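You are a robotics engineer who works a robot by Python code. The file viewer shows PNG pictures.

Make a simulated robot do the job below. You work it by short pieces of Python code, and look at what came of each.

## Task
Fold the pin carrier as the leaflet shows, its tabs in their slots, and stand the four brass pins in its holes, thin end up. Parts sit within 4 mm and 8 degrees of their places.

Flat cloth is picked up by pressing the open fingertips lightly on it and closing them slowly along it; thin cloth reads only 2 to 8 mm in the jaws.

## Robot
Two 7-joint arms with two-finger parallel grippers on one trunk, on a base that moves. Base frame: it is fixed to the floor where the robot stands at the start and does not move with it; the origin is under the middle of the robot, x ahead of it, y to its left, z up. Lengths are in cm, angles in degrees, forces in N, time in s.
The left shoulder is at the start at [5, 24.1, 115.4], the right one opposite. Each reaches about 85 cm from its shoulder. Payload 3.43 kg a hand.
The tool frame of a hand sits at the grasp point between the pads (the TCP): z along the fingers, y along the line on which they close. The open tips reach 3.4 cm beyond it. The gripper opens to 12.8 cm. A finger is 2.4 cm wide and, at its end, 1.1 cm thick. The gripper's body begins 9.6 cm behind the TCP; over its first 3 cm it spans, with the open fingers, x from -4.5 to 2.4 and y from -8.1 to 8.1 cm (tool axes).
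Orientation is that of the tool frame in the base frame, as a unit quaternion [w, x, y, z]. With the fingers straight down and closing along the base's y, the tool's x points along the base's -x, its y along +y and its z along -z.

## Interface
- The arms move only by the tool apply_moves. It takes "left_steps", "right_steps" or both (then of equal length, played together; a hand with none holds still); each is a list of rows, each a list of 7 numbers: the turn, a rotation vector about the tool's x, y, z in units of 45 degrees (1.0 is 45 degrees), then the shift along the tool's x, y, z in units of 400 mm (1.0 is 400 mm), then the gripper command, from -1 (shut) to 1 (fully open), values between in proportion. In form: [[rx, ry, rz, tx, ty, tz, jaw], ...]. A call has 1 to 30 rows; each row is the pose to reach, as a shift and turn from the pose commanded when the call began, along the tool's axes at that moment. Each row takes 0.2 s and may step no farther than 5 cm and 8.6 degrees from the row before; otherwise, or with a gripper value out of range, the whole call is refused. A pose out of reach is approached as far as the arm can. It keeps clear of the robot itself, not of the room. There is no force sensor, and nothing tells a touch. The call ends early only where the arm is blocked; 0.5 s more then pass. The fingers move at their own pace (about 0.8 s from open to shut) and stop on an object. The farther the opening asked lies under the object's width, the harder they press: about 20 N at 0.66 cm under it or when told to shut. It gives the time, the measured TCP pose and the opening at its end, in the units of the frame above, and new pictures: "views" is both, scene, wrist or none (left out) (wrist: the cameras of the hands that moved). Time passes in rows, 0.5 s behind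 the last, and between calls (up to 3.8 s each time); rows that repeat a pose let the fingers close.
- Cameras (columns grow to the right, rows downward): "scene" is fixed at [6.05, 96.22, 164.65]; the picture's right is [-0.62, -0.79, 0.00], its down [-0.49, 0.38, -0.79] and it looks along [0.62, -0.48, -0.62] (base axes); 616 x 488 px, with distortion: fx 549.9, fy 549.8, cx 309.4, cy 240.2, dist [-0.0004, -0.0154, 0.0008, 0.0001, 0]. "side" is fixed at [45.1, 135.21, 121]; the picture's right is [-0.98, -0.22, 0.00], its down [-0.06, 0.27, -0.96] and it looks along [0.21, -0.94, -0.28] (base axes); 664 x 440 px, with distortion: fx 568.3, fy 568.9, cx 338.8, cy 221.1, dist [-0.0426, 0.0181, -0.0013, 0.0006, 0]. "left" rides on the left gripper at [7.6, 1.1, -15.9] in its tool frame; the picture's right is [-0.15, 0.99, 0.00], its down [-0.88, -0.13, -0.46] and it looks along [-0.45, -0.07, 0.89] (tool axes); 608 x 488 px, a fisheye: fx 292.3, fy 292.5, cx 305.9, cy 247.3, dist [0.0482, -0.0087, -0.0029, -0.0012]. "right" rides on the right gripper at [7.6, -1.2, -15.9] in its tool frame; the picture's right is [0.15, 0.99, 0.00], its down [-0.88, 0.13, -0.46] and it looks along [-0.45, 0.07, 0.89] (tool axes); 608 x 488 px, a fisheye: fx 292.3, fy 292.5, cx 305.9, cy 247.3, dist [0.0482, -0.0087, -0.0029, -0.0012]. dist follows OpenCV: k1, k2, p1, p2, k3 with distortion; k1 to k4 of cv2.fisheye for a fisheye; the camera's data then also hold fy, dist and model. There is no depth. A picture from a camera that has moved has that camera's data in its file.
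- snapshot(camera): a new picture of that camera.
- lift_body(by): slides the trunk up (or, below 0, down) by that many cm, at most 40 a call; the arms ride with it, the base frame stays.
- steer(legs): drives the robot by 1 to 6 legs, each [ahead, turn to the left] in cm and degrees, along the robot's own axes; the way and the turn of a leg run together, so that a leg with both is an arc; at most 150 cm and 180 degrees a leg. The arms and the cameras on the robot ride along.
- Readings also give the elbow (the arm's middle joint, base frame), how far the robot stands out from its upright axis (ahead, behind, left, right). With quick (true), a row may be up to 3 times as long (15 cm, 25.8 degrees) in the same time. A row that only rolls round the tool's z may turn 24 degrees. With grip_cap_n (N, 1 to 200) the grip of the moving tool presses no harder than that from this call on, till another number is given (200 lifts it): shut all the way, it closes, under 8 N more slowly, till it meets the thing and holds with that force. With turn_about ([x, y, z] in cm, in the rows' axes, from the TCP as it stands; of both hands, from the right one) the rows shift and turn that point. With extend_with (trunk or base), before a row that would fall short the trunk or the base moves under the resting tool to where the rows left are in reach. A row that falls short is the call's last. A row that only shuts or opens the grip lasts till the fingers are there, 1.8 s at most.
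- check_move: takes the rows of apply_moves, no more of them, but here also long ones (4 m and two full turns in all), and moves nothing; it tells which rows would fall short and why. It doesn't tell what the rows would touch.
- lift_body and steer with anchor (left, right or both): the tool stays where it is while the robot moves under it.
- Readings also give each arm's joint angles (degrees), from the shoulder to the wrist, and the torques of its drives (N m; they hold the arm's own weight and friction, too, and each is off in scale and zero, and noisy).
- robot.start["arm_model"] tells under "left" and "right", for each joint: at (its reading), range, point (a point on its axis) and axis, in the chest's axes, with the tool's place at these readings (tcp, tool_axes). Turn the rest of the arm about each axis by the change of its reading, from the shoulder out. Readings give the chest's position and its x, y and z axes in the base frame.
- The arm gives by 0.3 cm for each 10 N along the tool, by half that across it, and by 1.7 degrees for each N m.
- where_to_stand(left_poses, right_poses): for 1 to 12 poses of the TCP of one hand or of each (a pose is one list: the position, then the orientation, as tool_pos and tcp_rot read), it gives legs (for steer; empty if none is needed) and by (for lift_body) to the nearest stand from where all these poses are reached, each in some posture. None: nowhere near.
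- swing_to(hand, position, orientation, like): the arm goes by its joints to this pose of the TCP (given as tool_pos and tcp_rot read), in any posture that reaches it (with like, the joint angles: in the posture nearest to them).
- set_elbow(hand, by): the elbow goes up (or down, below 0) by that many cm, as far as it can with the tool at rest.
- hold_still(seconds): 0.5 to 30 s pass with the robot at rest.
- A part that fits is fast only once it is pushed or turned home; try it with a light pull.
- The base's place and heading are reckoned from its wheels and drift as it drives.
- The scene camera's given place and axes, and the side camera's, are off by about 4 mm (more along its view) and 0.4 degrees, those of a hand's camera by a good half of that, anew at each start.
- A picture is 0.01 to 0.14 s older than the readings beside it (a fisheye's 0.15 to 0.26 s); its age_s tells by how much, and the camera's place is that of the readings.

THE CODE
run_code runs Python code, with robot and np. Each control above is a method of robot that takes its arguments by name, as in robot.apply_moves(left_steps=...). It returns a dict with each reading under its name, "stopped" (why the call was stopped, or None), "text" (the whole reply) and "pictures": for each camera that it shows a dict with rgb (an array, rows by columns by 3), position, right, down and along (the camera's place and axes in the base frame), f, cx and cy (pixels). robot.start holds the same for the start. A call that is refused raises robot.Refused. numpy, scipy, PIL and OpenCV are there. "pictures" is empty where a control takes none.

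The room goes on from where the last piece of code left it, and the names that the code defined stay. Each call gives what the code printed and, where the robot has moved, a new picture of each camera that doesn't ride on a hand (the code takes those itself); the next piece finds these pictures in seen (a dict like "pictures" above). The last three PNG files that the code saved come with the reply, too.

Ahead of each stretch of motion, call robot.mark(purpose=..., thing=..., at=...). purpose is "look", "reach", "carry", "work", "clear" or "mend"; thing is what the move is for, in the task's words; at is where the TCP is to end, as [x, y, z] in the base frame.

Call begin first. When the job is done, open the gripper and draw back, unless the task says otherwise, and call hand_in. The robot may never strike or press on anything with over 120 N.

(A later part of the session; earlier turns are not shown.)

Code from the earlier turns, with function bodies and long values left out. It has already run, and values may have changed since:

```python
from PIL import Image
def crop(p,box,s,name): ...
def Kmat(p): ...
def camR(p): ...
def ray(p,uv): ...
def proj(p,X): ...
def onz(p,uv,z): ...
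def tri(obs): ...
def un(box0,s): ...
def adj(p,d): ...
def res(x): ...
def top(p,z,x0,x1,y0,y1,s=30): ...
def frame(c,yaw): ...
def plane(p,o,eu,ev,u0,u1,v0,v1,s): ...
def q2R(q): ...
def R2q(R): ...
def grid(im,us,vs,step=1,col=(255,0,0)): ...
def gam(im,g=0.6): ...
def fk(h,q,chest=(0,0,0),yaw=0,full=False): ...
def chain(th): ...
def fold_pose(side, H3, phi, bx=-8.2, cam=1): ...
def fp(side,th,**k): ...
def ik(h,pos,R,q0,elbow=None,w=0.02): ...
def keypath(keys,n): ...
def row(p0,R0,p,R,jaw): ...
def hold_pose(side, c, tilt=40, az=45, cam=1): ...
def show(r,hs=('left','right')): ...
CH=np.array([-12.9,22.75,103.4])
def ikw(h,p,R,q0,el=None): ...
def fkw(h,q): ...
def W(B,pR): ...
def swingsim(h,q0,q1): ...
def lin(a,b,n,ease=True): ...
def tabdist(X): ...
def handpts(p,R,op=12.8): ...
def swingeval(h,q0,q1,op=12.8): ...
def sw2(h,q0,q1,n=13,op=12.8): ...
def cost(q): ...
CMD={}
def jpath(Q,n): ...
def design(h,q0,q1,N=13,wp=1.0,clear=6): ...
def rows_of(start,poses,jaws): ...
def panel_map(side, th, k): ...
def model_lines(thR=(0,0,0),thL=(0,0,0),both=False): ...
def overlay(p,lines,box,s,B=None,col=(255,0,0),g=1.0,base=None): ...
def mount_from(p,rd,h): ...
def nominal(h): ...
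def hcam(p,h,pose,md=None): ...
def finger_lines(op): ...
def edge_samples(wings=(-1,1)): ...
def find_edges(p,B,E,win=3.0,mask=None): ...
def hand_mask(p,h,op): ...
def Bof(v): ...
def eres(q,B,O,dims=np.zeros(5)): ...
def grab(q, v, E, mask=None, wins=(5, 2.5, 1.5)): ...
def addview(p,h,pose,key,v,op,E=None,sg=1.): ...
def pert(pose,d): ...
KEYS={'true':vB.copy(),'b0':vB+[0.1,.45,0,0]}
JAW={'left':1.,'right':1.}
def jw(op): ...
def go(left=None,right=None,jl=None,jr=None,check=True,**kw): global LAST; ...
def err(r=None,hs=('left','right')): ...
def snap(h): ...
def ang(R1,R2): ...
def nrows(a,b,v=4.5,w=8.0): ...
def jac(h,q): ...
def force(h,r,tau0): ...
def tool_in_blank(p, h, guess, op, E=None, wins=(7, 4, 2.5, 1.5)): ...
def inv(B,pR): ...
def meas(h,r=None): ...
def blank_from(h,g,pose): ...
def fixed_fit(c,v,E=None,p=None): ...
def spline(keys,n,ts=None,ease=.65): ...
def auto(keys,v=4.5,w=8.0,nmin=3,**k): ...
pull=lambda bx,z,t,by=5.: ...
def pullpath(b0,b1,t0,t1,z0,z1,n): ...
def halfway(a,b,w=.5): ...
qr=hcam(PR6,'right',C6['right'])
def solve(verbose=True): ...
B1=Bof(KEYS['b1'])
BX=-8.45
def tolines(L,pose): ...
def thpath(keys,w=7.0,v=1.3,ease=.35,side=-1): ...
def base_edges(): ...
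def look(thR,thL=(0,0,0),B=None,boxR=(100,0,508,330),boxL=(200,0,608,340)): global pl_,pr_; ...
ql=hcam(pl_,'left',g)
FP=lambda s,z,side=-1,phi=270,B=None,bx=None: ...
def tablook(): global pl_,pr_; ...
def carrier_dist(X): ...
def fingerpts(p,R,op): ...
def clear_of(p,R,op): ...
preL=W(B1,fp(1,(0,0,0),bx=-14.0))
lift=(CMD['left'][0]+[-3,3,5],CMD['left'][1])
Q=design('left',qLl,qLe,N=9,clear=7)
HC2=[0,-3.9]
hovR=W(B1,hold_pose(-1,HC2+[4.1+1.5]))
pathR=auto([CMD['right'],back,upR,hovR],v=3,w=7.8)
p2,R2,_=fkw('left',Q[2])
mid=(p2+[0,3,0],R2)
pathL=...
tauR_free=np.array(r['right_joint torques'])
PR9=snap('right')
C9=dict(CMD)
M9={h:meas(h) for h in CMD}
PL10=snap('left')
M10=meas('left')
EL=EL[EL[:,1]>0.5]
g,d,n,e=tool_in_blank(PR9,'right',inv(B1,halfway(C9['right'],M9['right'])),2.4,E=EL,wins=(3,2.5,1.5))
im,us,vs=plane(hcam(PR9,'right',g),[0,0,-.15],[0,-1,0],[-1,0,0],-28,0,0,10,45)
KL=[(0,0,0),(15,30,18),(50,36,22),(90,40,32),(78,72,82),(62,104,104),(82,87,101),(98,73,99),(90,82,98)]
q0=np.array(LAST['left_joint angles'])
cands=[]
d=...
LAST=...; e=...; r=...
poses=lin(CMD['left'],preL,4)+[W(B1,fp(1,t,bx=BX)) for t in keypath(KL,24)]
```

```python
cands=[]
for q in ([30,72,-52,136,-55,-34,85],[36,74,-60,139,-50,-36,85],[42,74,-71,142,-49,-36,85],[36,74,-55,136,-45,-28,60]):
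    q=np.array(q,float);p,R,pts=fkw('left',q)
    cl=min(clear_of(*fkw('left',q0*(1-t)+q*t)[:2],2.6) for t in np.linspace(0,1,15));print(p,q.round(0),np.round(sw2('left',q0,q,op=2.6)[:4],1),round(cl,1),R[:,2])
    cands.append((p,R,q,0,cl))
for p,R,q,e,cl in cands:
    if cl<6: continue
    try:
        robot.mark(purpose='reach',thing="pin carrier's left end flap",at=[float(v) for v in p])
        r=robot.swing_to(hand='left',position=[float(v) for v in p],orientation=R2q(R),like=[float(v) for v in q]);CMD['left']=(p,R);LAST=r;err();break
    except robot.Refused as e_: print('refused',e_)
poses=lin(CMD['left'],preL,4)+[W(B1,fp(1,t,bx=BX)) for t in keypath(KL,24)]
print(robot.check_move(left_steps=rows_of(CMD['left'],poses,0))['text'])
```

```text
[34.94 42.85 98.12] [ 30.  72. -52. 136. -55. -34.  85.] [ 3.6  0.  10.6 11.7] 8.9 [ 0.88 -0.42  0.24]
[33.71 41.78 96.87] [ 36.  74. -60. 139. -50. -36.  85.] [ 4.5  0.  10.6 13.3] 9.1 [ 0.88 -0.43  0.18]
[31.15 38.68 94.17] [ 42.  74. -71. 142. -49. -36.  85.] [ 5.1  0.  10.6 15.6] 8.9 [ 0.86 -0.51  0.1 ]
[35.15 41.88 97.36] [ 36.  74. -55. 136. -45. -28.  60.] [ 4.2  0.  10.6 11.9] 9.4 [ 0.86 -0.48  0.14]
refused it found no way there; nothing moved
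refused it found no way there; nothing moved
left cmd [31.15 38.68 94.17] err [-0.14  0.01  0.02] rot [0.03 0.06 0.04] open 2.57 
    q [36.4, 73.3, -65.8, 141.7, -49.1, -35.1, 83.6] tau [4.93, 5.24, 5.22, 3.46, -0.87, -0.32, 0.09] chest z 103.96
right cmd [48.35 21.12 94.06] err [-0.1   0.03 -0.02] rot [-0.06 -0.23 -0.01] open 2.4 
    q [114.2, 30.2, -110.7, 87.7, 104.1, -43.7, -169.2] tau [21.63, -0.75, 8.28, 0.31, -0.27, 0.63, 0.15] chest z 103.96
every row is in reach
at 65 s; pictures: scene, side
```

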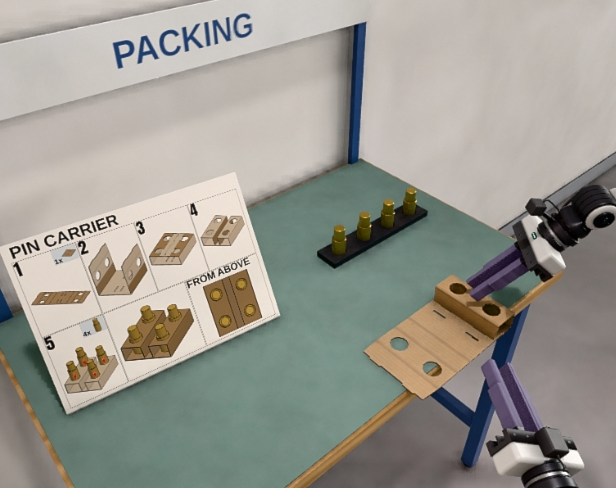

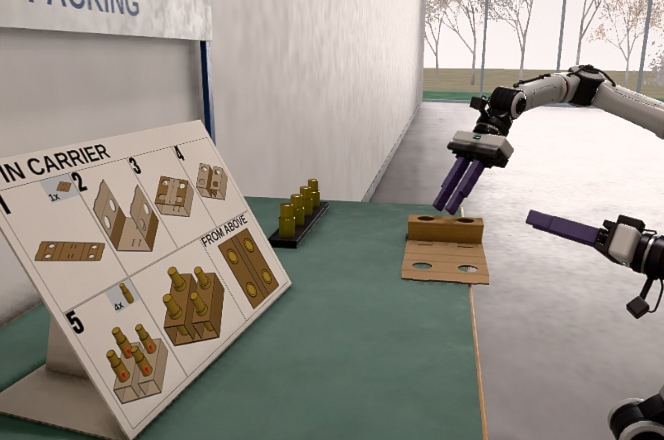

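```python
preL=W(B1,fp(1,(0,0,0),bx=-12.6));prsR=W(B1,hold_pose(-1,HC2+[3.68]))
n=nrows(CMD['left'],preL)
pl=lin(CMD['left'],preL,n);print(n,[round(float(clear_of(p,R,2.6)),1) for p,R in pl])
robot.mark(purpose='reach',thing="pin carrier's left end flap",at=[float(v) for v in preL[0]])
r=go(left=pl,right=lin(CMD['right'],prsR,6));err();print('F',force('right',r,tauR_free))
pl_=snap('left');pr_=snap('right')
gH2,d,n,e=tool_in_blank(pr_,'right',inv(B1,meas('right')),2.4,E=EL,wins=(3,2.5,1.5));print(gH2[0],d,n,e,blank_from('right',gH2,meas('right')))
Image.fromarray(overlay(hcam(pr_,'right',gH2),model_lines((90,90,90),both=True)+tolines(finger_lines(2.7),inv(B1,meas('left'))),(20,20,440,340),3)).save('c.png')
im,us,vs=plane(hcam(pl_,'left',meas('left')),B1[0]+B1[1]@[-7.5,0,0],-B1[1][:,1],-B1[1][:,2],-22,2,-3,3,60)
Image.fromarray(grid(gam(im,.7),us,vs)).save('b.png')
```

```text
20 [10.2, 9.9, 9.4, 8.8, 8.1, 7.4, 6.6, 5.8, 5.1, 4.3, 3.7, 3.1, 2.7, 2.5, 2.2, 2.1, 2.0, 1.9, 2.0, 2.1]
left cmd [35.44 43.31 85.08] err [-0.04 -0.06  0.06] rot [-0.05 -0.17  0.33] open 2.57 
    q [8.6, 39.9, -46.4, 131.6, -48.3, -61.2, 164.4] tau [4.93, 3.28, 3.76, 5.49, -1.14, 0.16, 0.06] chest z 103.83
right cmd [48.35 21.12 92.14] err [-0.03  0.07  0.43] rot [ 0.34 -0.61  0.08] open 2.4 
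    q [113.7, 30.2, -112.3, 88.4, 103.2, -41.3, -168.6] tau [15.01, -1.32, 4.37, 1.25, -0.06, -0.01, 0.15] chest z 103.83
F [  4.92   3.55 -11.08]
[-0.84 -4.86  7.54] [ 0.08 -0.13  0.05 -0.09  0.06  0.01] 86 0.09902078672435559 [48.9  26.08 85.03  3.04]
at 69 s; pictures: scene, side, c.png, b.png
```

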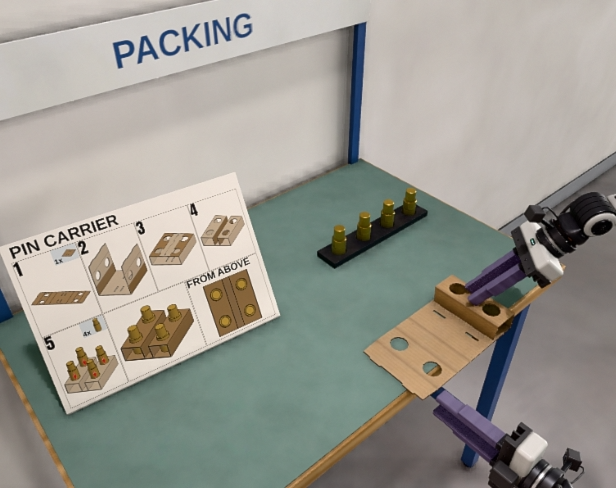

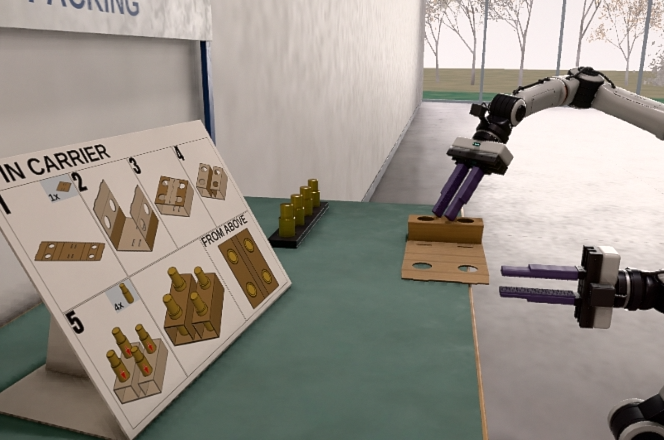

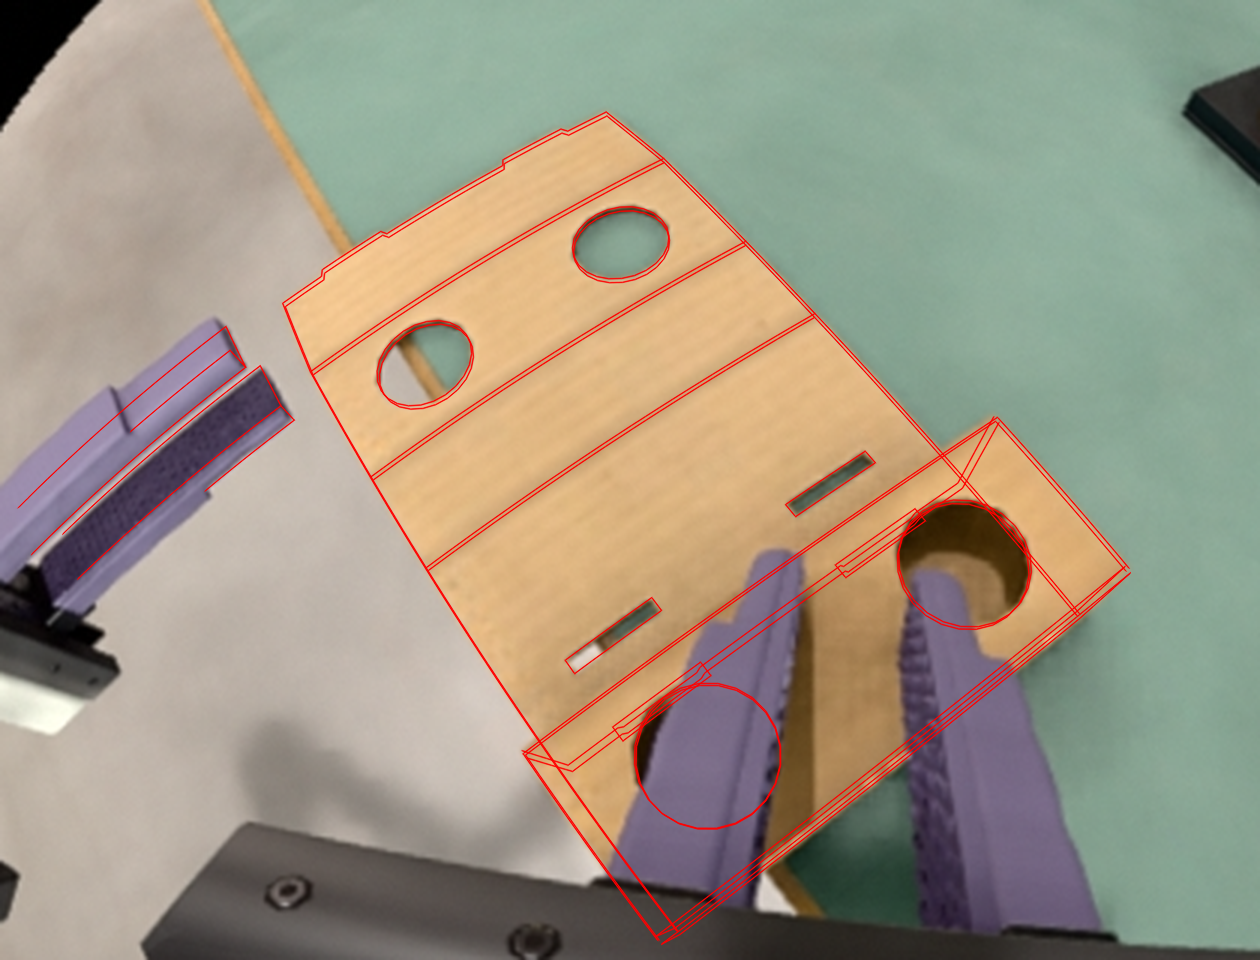

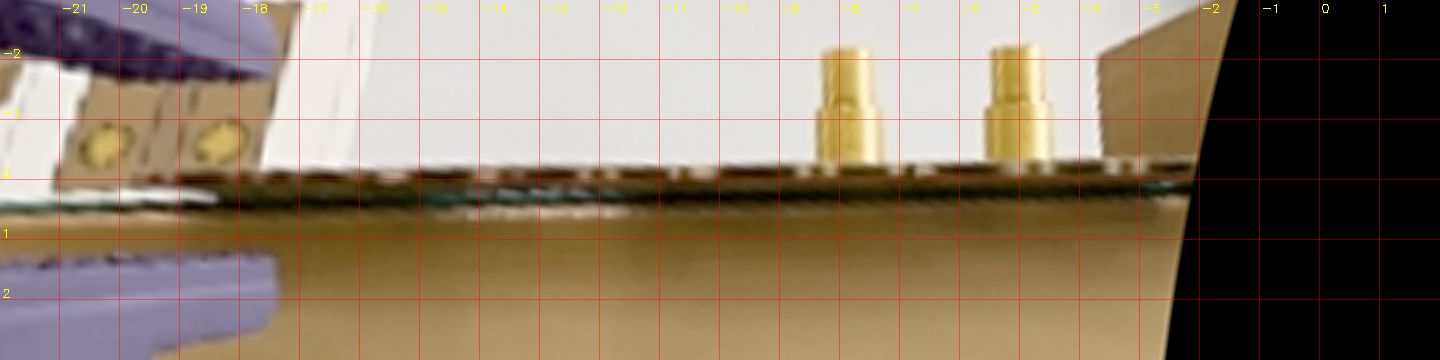

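```python
def cl2(th):
    H1,H2,H3,T,u=chain(th);nout=np.array([u[1],-u[0]])
    pts=[T+.11*nout,T-.11*nout]+[H3+a*u+b*nout for a in np.linspace(.85,3.25,6) for b in(1.35,)]+[H3+a*u+.11*nout for a in np.linspace(0,4,8)]
    pts=np.array(pts)
    dt=np.hypot(np.maximum(pts[:,0]+1.08,0),np.maximum(pts[:,1]-4.12,0)).min()
    # holder finger's upper face, seen along the crease
    a=np.array([-.9,5.65]);d=np.array([-.455,.766]);d/=np.linalg.norm(d);t=np.clip((pts-a)@d,0,12)
    dh=np.linalg.norm(pts-a-t[:,None]*d,axis=1).min()
    return dt,dh,T[1]
KL1=[(0,0,0),(15,30,18),(50,36,22),(88,38,42),(76,68,82),(62,104,104)];KL2=[(62,104,104),(81,88,101),(97,74,99),(90,82,98)]
TL1=thpath(KL1,w=7.4,v=1.6,ease=.2,side=1);TL2=thpath(KL2,w=7,v=.6,ease=.3,side=1)
print(len(TL1),len(TL2))
for t in np.vstack([TL1[18:],TL2]): print(t.round(0),np.round(chain(t)[3],1),np.round(cl2(t),2))
```

```text
41 6
[62. 37. 25.] [ 5.3 12.3] [ 9.99  8.62 12.31]
[67. 37. 27.] [ 4.1 12. ] [ 9.2   7.42 12.04]
[73. 37. 29.] [ 2.9 11.7] [ 8.39  6.22 11.65]
[77. 37. 31.] [ 1.8 11.2] [ 7.5   5.04 11.15]
[82. 37. 34.] [ 0.9 10.6] [ 6.62  3.93 10.56]
[86. 37. 37.] [0.1 9.9] [5.8  2.92 9.91]
[88. 38. 42.] [-0.5  9.3] [5.08 2.14 9.27]
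[87. 40. 47.] [-0.6  8.7] [4.48 1.72 8.69]
[86. 43. 53.] [-0.7  8.1] [3.86 1.36 8.07]
[85. 46. 58.] [-0.7  7.4] [3.23 1.04 7.43]
[84. 50. 62.] [-0.6  6.8] [2.61 0.78 6.8 ]
[82. 53. 67.] [-0.5  6.2] [2.04 0.57 6.17]
[80. 57. 72.] [-0.3  5.5] [1.55 0.5  5.55]
[79. 61. 76.] [-0.1  4.9] [1.27 0.94 4.95]
[77. 66. 80.] [0.2 4.4] [1.21 0.87 4.37]
[75. 70. 84.] [0.5 3.8] [1.46 0.97 3.82]
[73. 74. 87.] [0.8 3.3] [1.45 1.39 3.29]
[72. 79. 91.] [1.2 2.8] [1.49 1.84 2.79]
[70. 84. 94.] [1.6 2.3] [1.73 2.2  2.32]
[68. 89. 97.] [2.  1.9] [2.   2.47 1.87]
[66. 94. 99.] [2.4 1.5] [2.3  2.67 1.45]
[ 64.  99. 102.] [2.8 1.1] [2.63 2.92 1.06]
[ 62. 104. 104.] [3.2 0.7] [2.97 3.25 0.69]
[ 68.  99. 103.] [2.8 0.8] [2.56 2.86 0.77]
[ 75.  93. 102.] [2.3 0.8] [2.06 2.42 0.83]
[ 83.  86. 101.] [1.8 0.8] [1.5  2.01 0.82]
[ 91.  79. 100.] [1.2 0.8] [0.93 1.77 0.76]
[96. 75. 99.] [0.8 0.7] [0.57 1.74 0.65]
[90. 82. 98.] [1.3 0.6] [0.98 1.92 0.6 ]
at 69 s; pictures: none, as the robot has not moved
```

```python
KL1=[(0,0,0),(15,30,18),(50,36,22),(85,37,44),(71,66,84),(62,104,104)]
TL1=thpath(KL1,w=7.4,v=1.6,ease=.2,side=1);print(len(TL1),np.array([cl2(t) for t in np.vstack([TL1,TL2])]).min(0))
gL=W(B1,fp(1,(0,0,0),bx=BX))
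robot.mark(purpose='reach',thing="pin carrier's left end flap",at=[float(v) for v in gL[0]])
r=go(left=lin(CMD['left'],gL,5)+[gL],jl=np.r_[np.linspace(jw(2.6),jw(1.6),5),-1]);err(hs=['left'])
assert 0.1<r['left_opening']<0.4
k=18
robot.mark(purpose='work',thing="pin carrier's left wing, folded up",at=[float(v) for v in W(B1,fp(1,TL1[k-1],bx=BX))[0]])
r=go(left=[W(B1,fp(1,t,bx=BX)) for t in TL1[:k]]);err();print('F',force('right',r,tauR_free))
THL=TL1[k-1];print(THL)
look((90,90,90),THL,boxR=(20,0,440,340),boxL=(100,0,508,330))
```

```text
41 [0.57 1.31 0.6 ]
left cmd [39.59 43.53 85.08] err [-0.07  0.06 -0.03] rot [ 0.29 -0.05  0.1 ] open 0.19 
    q [8.4, 32.4, -37.8, 124.8, -43.6, -52.4, 157.3] tau [4.38, 3.14, 3.59, 4.17, -0.64, -0.08, 0.05] chest z 103.85
left cmd [40.14 33.07 95.65] err [-0.12 -0.09  0.08] rot [ 0.08 -0.01  0.12] open 0.23 
    q [52.5, 26.4, -71.4, 126.4, -27.7, -89.8, 44.4] tau [11.36, -0.23, 6.12, 4.01, -1.57, 0.59, -0.12] chest z 103.84
right cmd [48.35 21.12 92.14] err [-0.02 -0.11  0.64] rot [ 0.38 -0.59 -0.02] open 2.34 
    q [113.7, 30.4, -112.1, 88.3, 103.4, -41.4, -168.8] tau [13.33, -3.64, 4.15, 2.22, 0.2, -0.01, 0.0] chest z 103.84
F [  5.21   6.73 -14.13]
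[56.82 36.23 23.86]
at 76 s; pictures: scene, side, a.png, b.png
```

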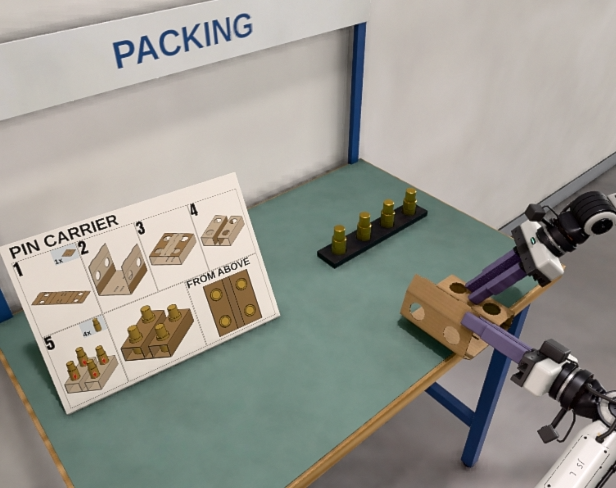

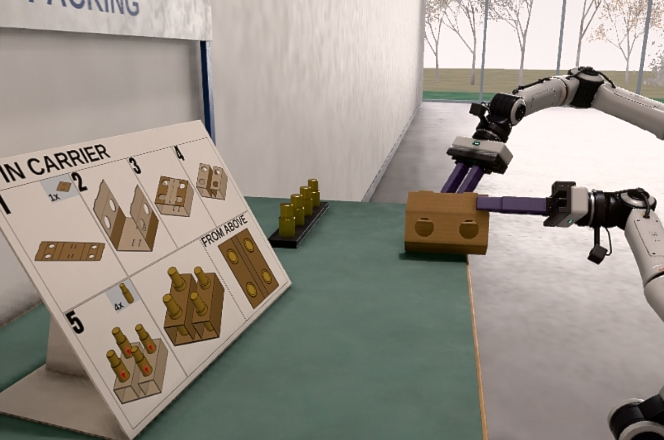

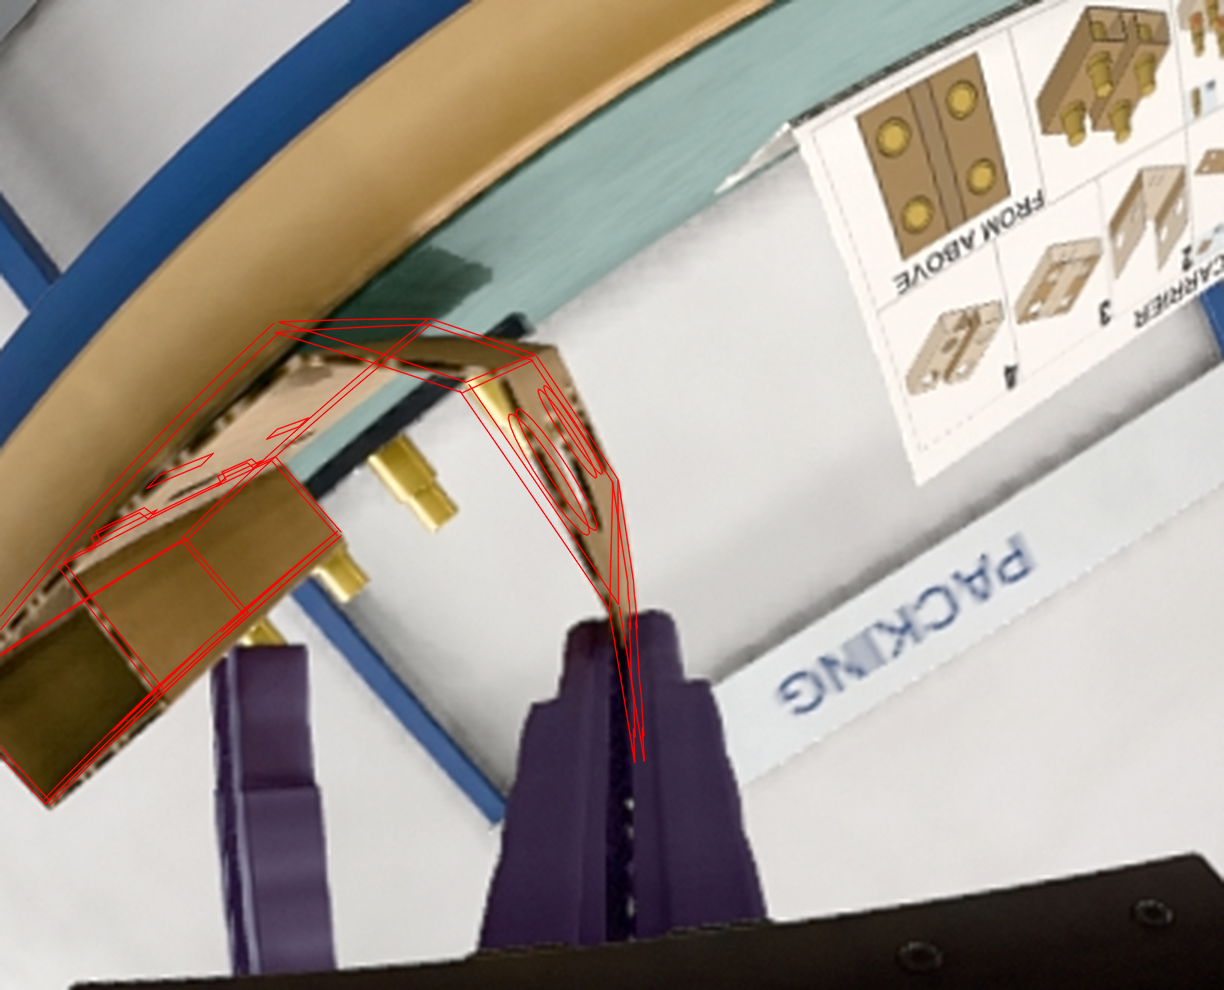

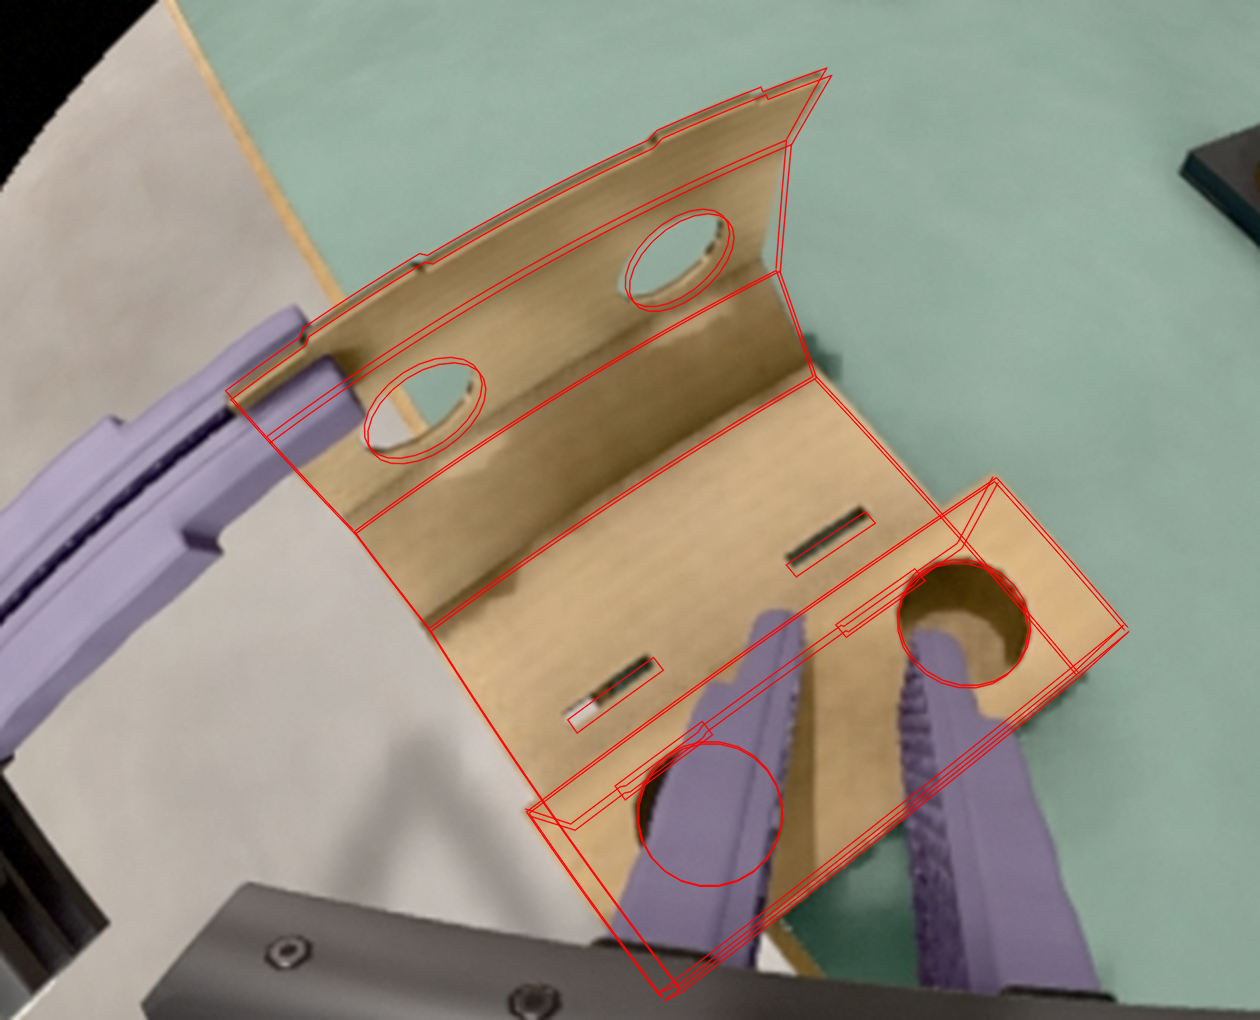

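```python
prsR2=W(B1,hold_pose(-1,HC2+[3.45]))
robot.mark(purpose='work',thing="pin carrier's left wing, folded in",at=[float(v) for v in W(B1,fp(1,TL1[-1],bx=BX))[0]])
r=go(left=[W(B1,fp(1,t,bx=BX)) for t in TL1[k:]],right=lin(CMD['right'],prsR2,3));err();print('F',force('right',r,tauR_free))
THL=TL1[-1]
look((90,90,90),THL,boxR=(130,80,430,340),boxL=(170,100,470,330))
```

```text
left cmd [40.37 28.74 87.87] err [ 0.02 -0.14 -0.01] rot [ 0.    0.   -0.13] open 0.23 
    q [88.6, 12.6, -120.1, 114.9, -7.7, -104.5, -62.4] tau [10.54, 0.91, 5.0, 0.66, -0.81, -1.05, -0.07] chest z 103.57
right cmd [48.35 21.12 91.91] err [0.   0.11 0.68] rot [ 0.66 -0.86 -0.08] open 2.41 
    q [113.7, 30.3, -112.1, 88.5, 103.0, -41.0, -168.5] tau [12.99, -0.5, 2.34, 1.76, -0.21, -0.78, 0.05] chest z 103.57
F [  4.98   2.02 -14.62]
at 81 s; pictures: scene, side, a.png, b.png
```

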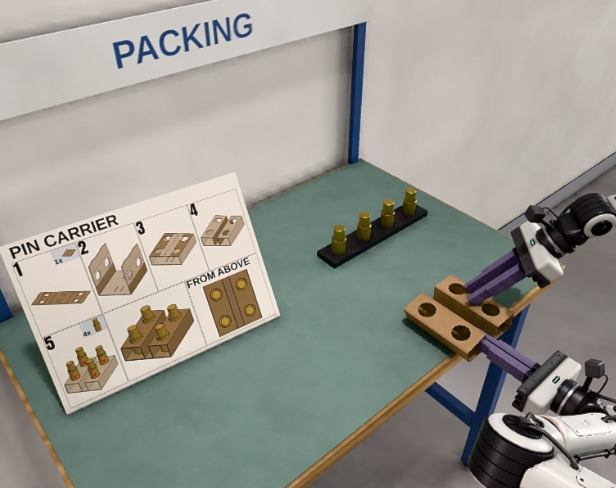

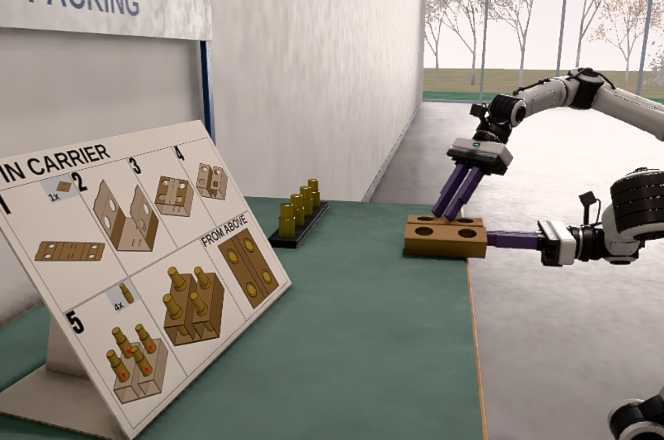

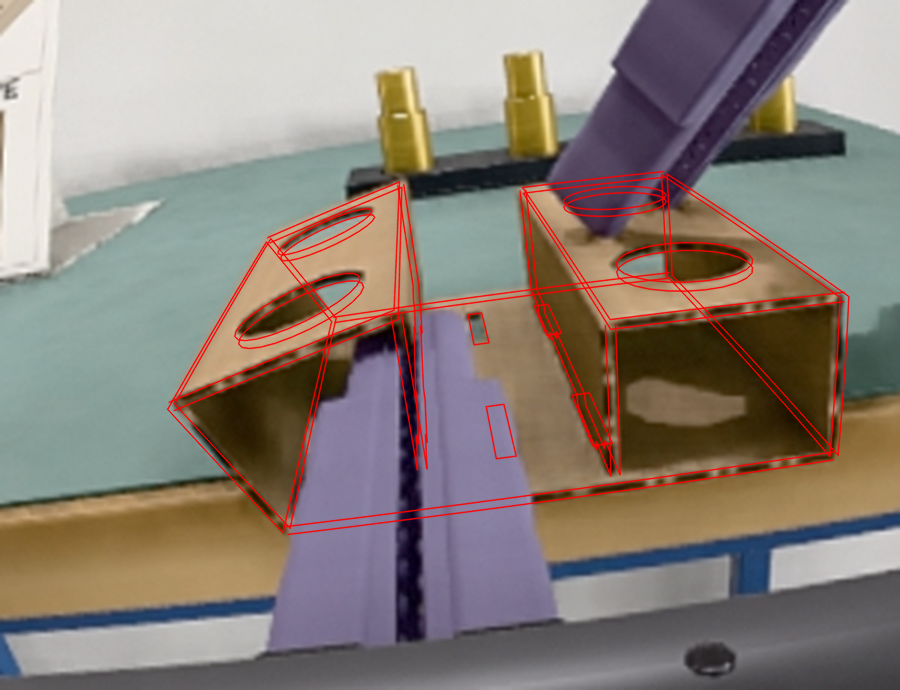

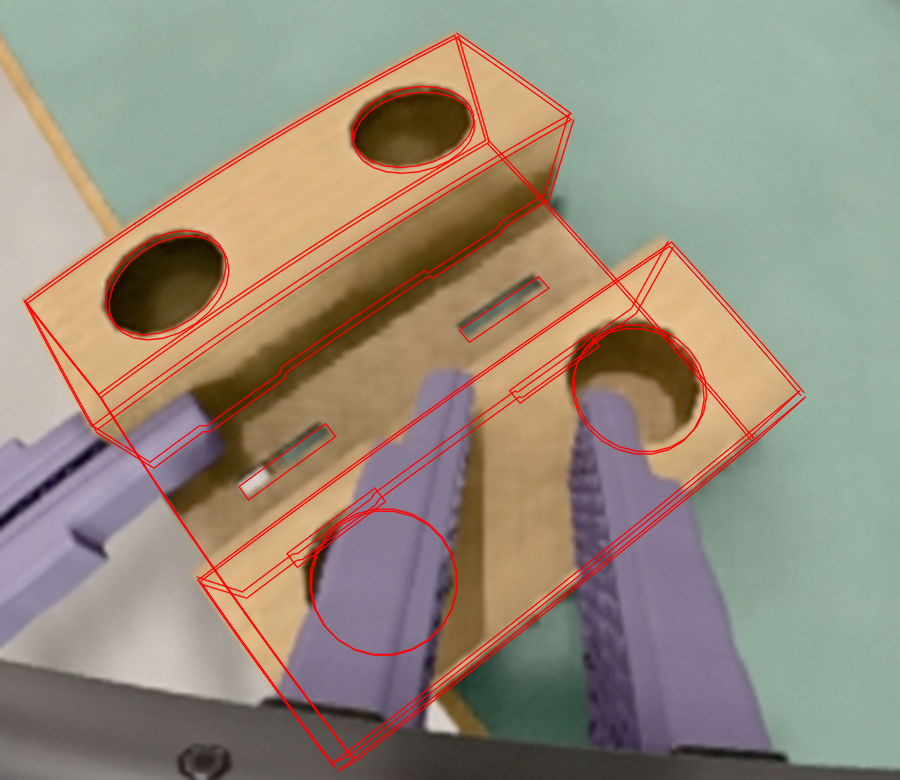

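```python
KL2=[(62,104,104),(80,85,105),(97,70,103),(90,80,100)]
TL2=thpath(KL2,w=7,v=.6,ease=.3,side=1)
for t in TL2: print(t.round(0),np.round(chain(t)[3],1),np.round(cl2(t),2))
robot.mark(purpose='work',thing="pin carrier's left wing, folded in",at=[float(v) for v in W(B1,fp(1,TL2[-1],bx=BX))[0]])
r=go(left=[W(B1,fp(1,t,bx=BX)) for t in TL2]);err();print('F',force('right',r,tauR_free))
THL=TL2[-1];tauL1=np.array(r['left_joint torques'])
def tablook2():
    global pl_,pr_,qr,ql
    pl_=snap('left');pr_=snap('right')
    qr=hcam(pr_,'right',inv(B1,meas('right')));ql=hcam(pl_,'left',inv(B1,meas('left')))
    Image.fromarray(overlay(qr,[],(170,140,350,280),7.5,g=.8)).save('a.png')
    im,us,vs=plane(qr,[0,0,.11],[1,0,0],[0,-1,0],-8.5,8.5,-4,2.5,80)
    Image.fromarray(grid(gam(im,.8),us,vs)).save('c.png')
    im,us,vs=plane(ql,[-7.5,0,0],[0,-1,0],[0,0,-1],-7.5,7.5,-6,1.5,95)
    Image.fromarray(grid(gam(im,.7),us,vs)).save('b.png');print(qr['position'],ql['position'])
tablook2()
```

```text
[ 68.  98. 105.] [2.9 0.9] [2.62 2.83 0.92]
[ 75.  90. 105.] [2.4 1.1] [2.13 2.31 1.12]
[ 83.  82. 105.] [1.8 1.2] [1.57 1.8  1.2 ]
[ 91.  75. 104.] [1.3 1.1] [1.   1.47 1.14]
[ 96.  72. 102.] [0.9 1. ] [0.63 1.44 0.98]
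[ 90.  80. 100.] [1.3 0.8] [1.01 1.77 0.79]
left cmd [40.48 26.79 87.97] err [0.03 0.04 0.05] rot [ 0.08  0.   -0.05] open 0.23 
    q [87.7, 9.6, -118.5, 112.4, -6.7, -104.8, -63.5] tau [11.61, 0.09, 5.49, 0.61, -1.24, -0.4, -0.02] chest z 103.57
right cmd [48.35 21.12 91.91] err [0.01 0.06 0.68] rot [ 0.62 -0.88  0.01] open 2.41 
    q [113.6, 30.4, -112.0, 88.4, 103.1, -41.1, -168.8] tau [13.35, -1.85, 2.03, 2.06, -0.25, -0.69, 0.16] chest z 103.57
F [  5.54   3.31 -15.5 ]
[-4.74 -7.16 24.32] [-24.73   0.35  10.75]
at 82 s; pictures: scene, side, a.png, c.png, b.png
```

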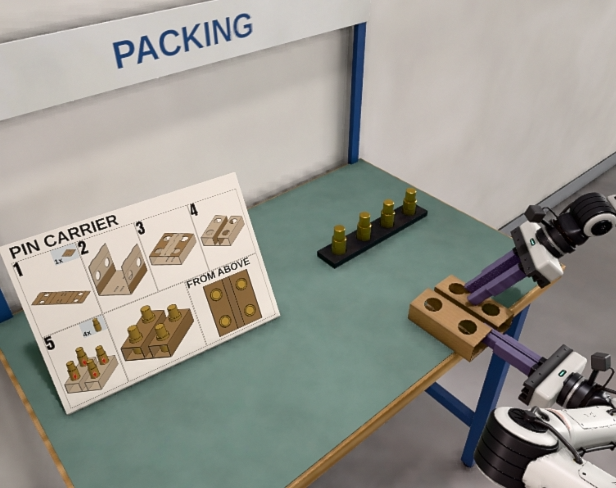

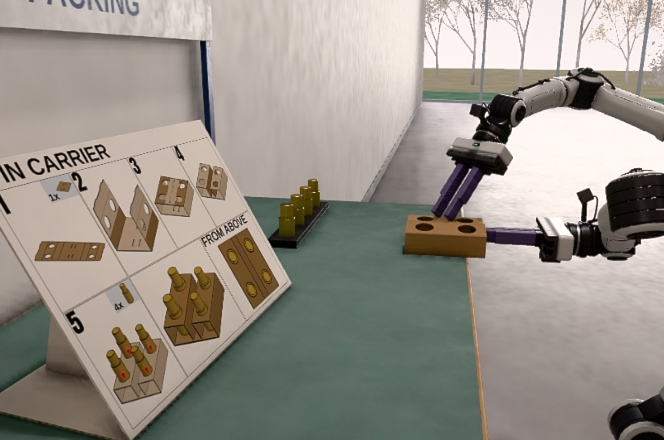

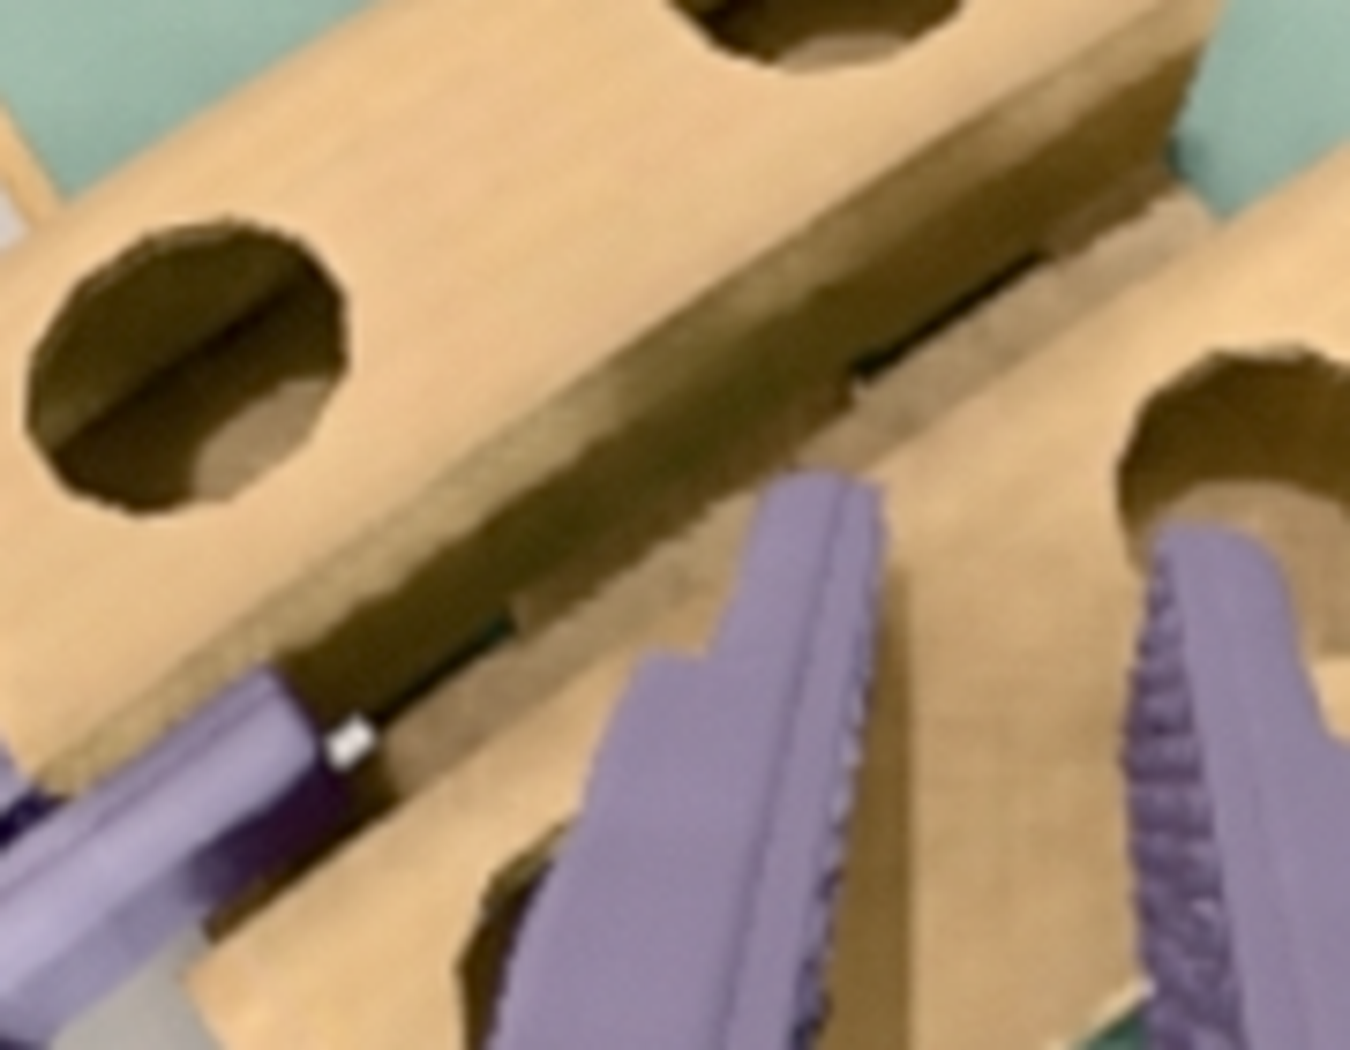

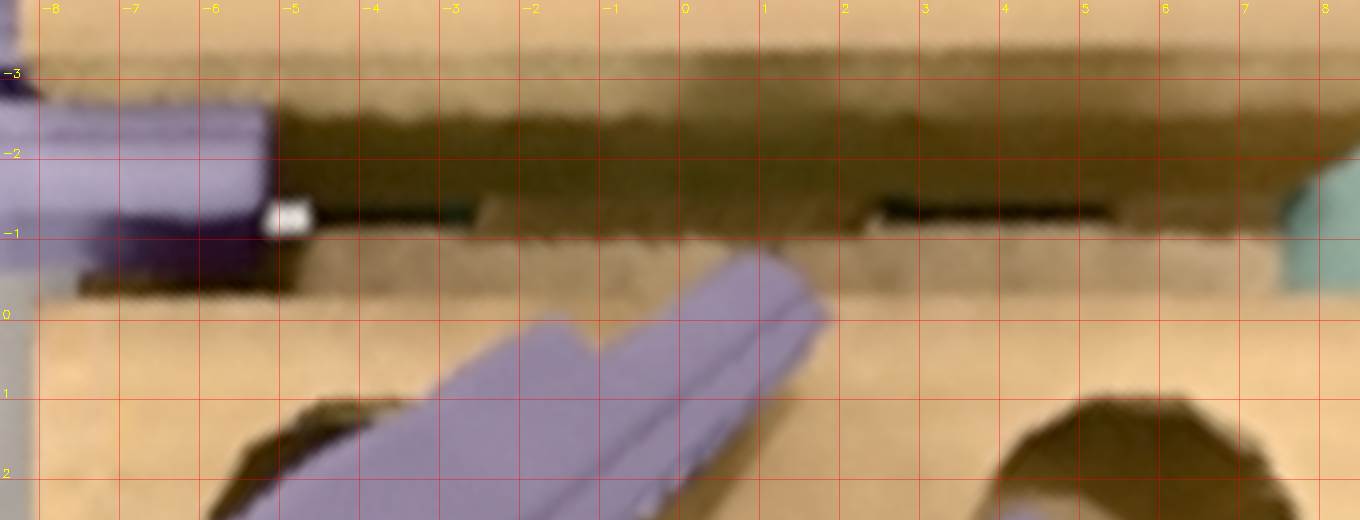

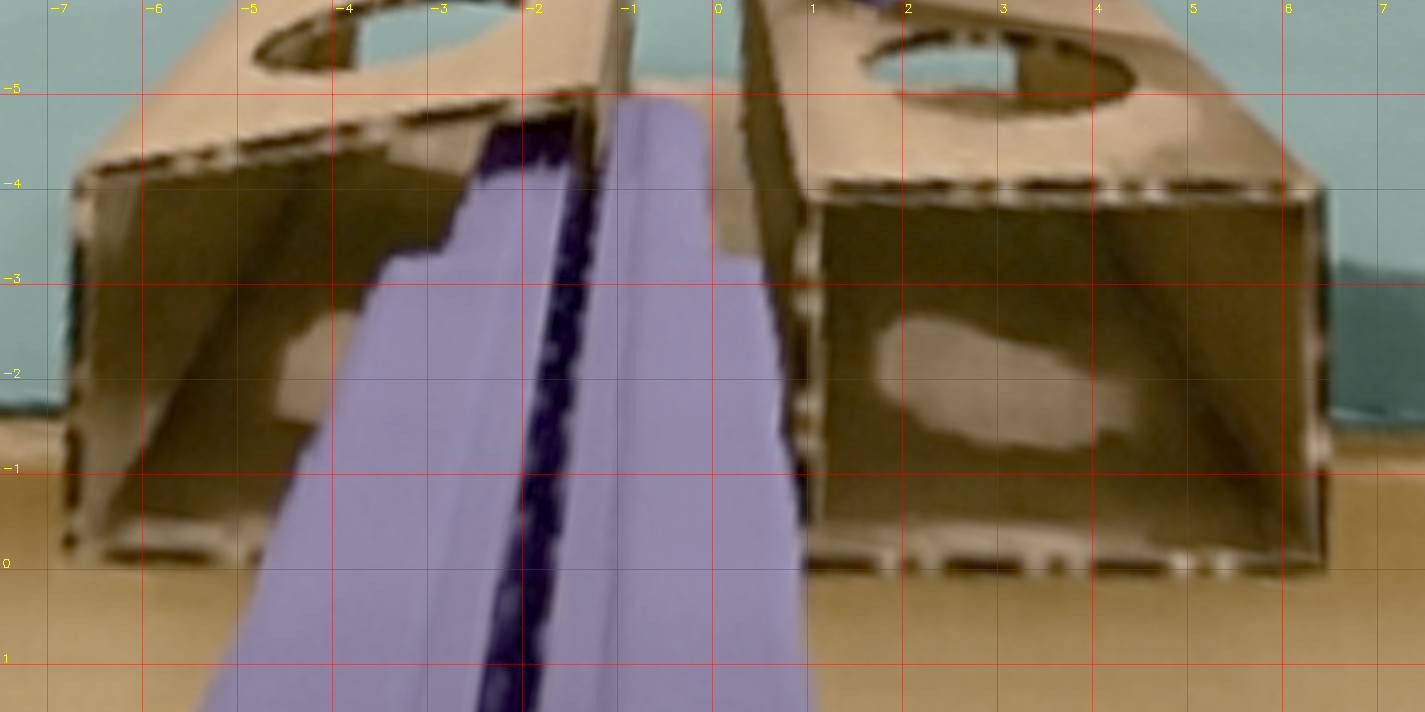

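```python
print(chain(THL)[2])
tg=FP(1.30,3.8,side=1)
robot.mark(purpose='work',thing="left wing's tabs into their slots",at=[float(v) for v in tg[0]])
r=go(left=lin(CMD['left'],tg,6));err();print('F',force('left',r,tauL1),force('right',r,tauR_free))
tablook2()
```

```text
[1.28 4.94]
left cmd [40.48 26.81 86.83] err [ 0.01 -0.06  0.34] rot [ 0.    0.   -0.13] open 0.23 
    q [86.7, 9.3, -119.4, 111.4, -7.8, -104.6, -62.8] tau [7.95, 0.81, 3.42, 0.67, 0.22, -0.31, 0.15] chest z 103.58
right cmd [48.35 21.12 91.91] err [-0.01  0.06  0.69] rot [ 0.62 -0.95 -0.28] open 2.4 
    q [113.7, 30.3, -112.2, 88.4, 102.9, -41.0, -168.5] tau [13.51, -1.59, 2.51, 1.57, -0.18, -0.65, 0.11] chest z 103.58
F [-1.22  2.45 -5.98] [  5.43   2.81 -14.53]
[-4.79 -7.14 24.33] [-24.76   0.3    9.9 ]
at 84 s; pictures: scene, side, a.png, c.png, b.png
```

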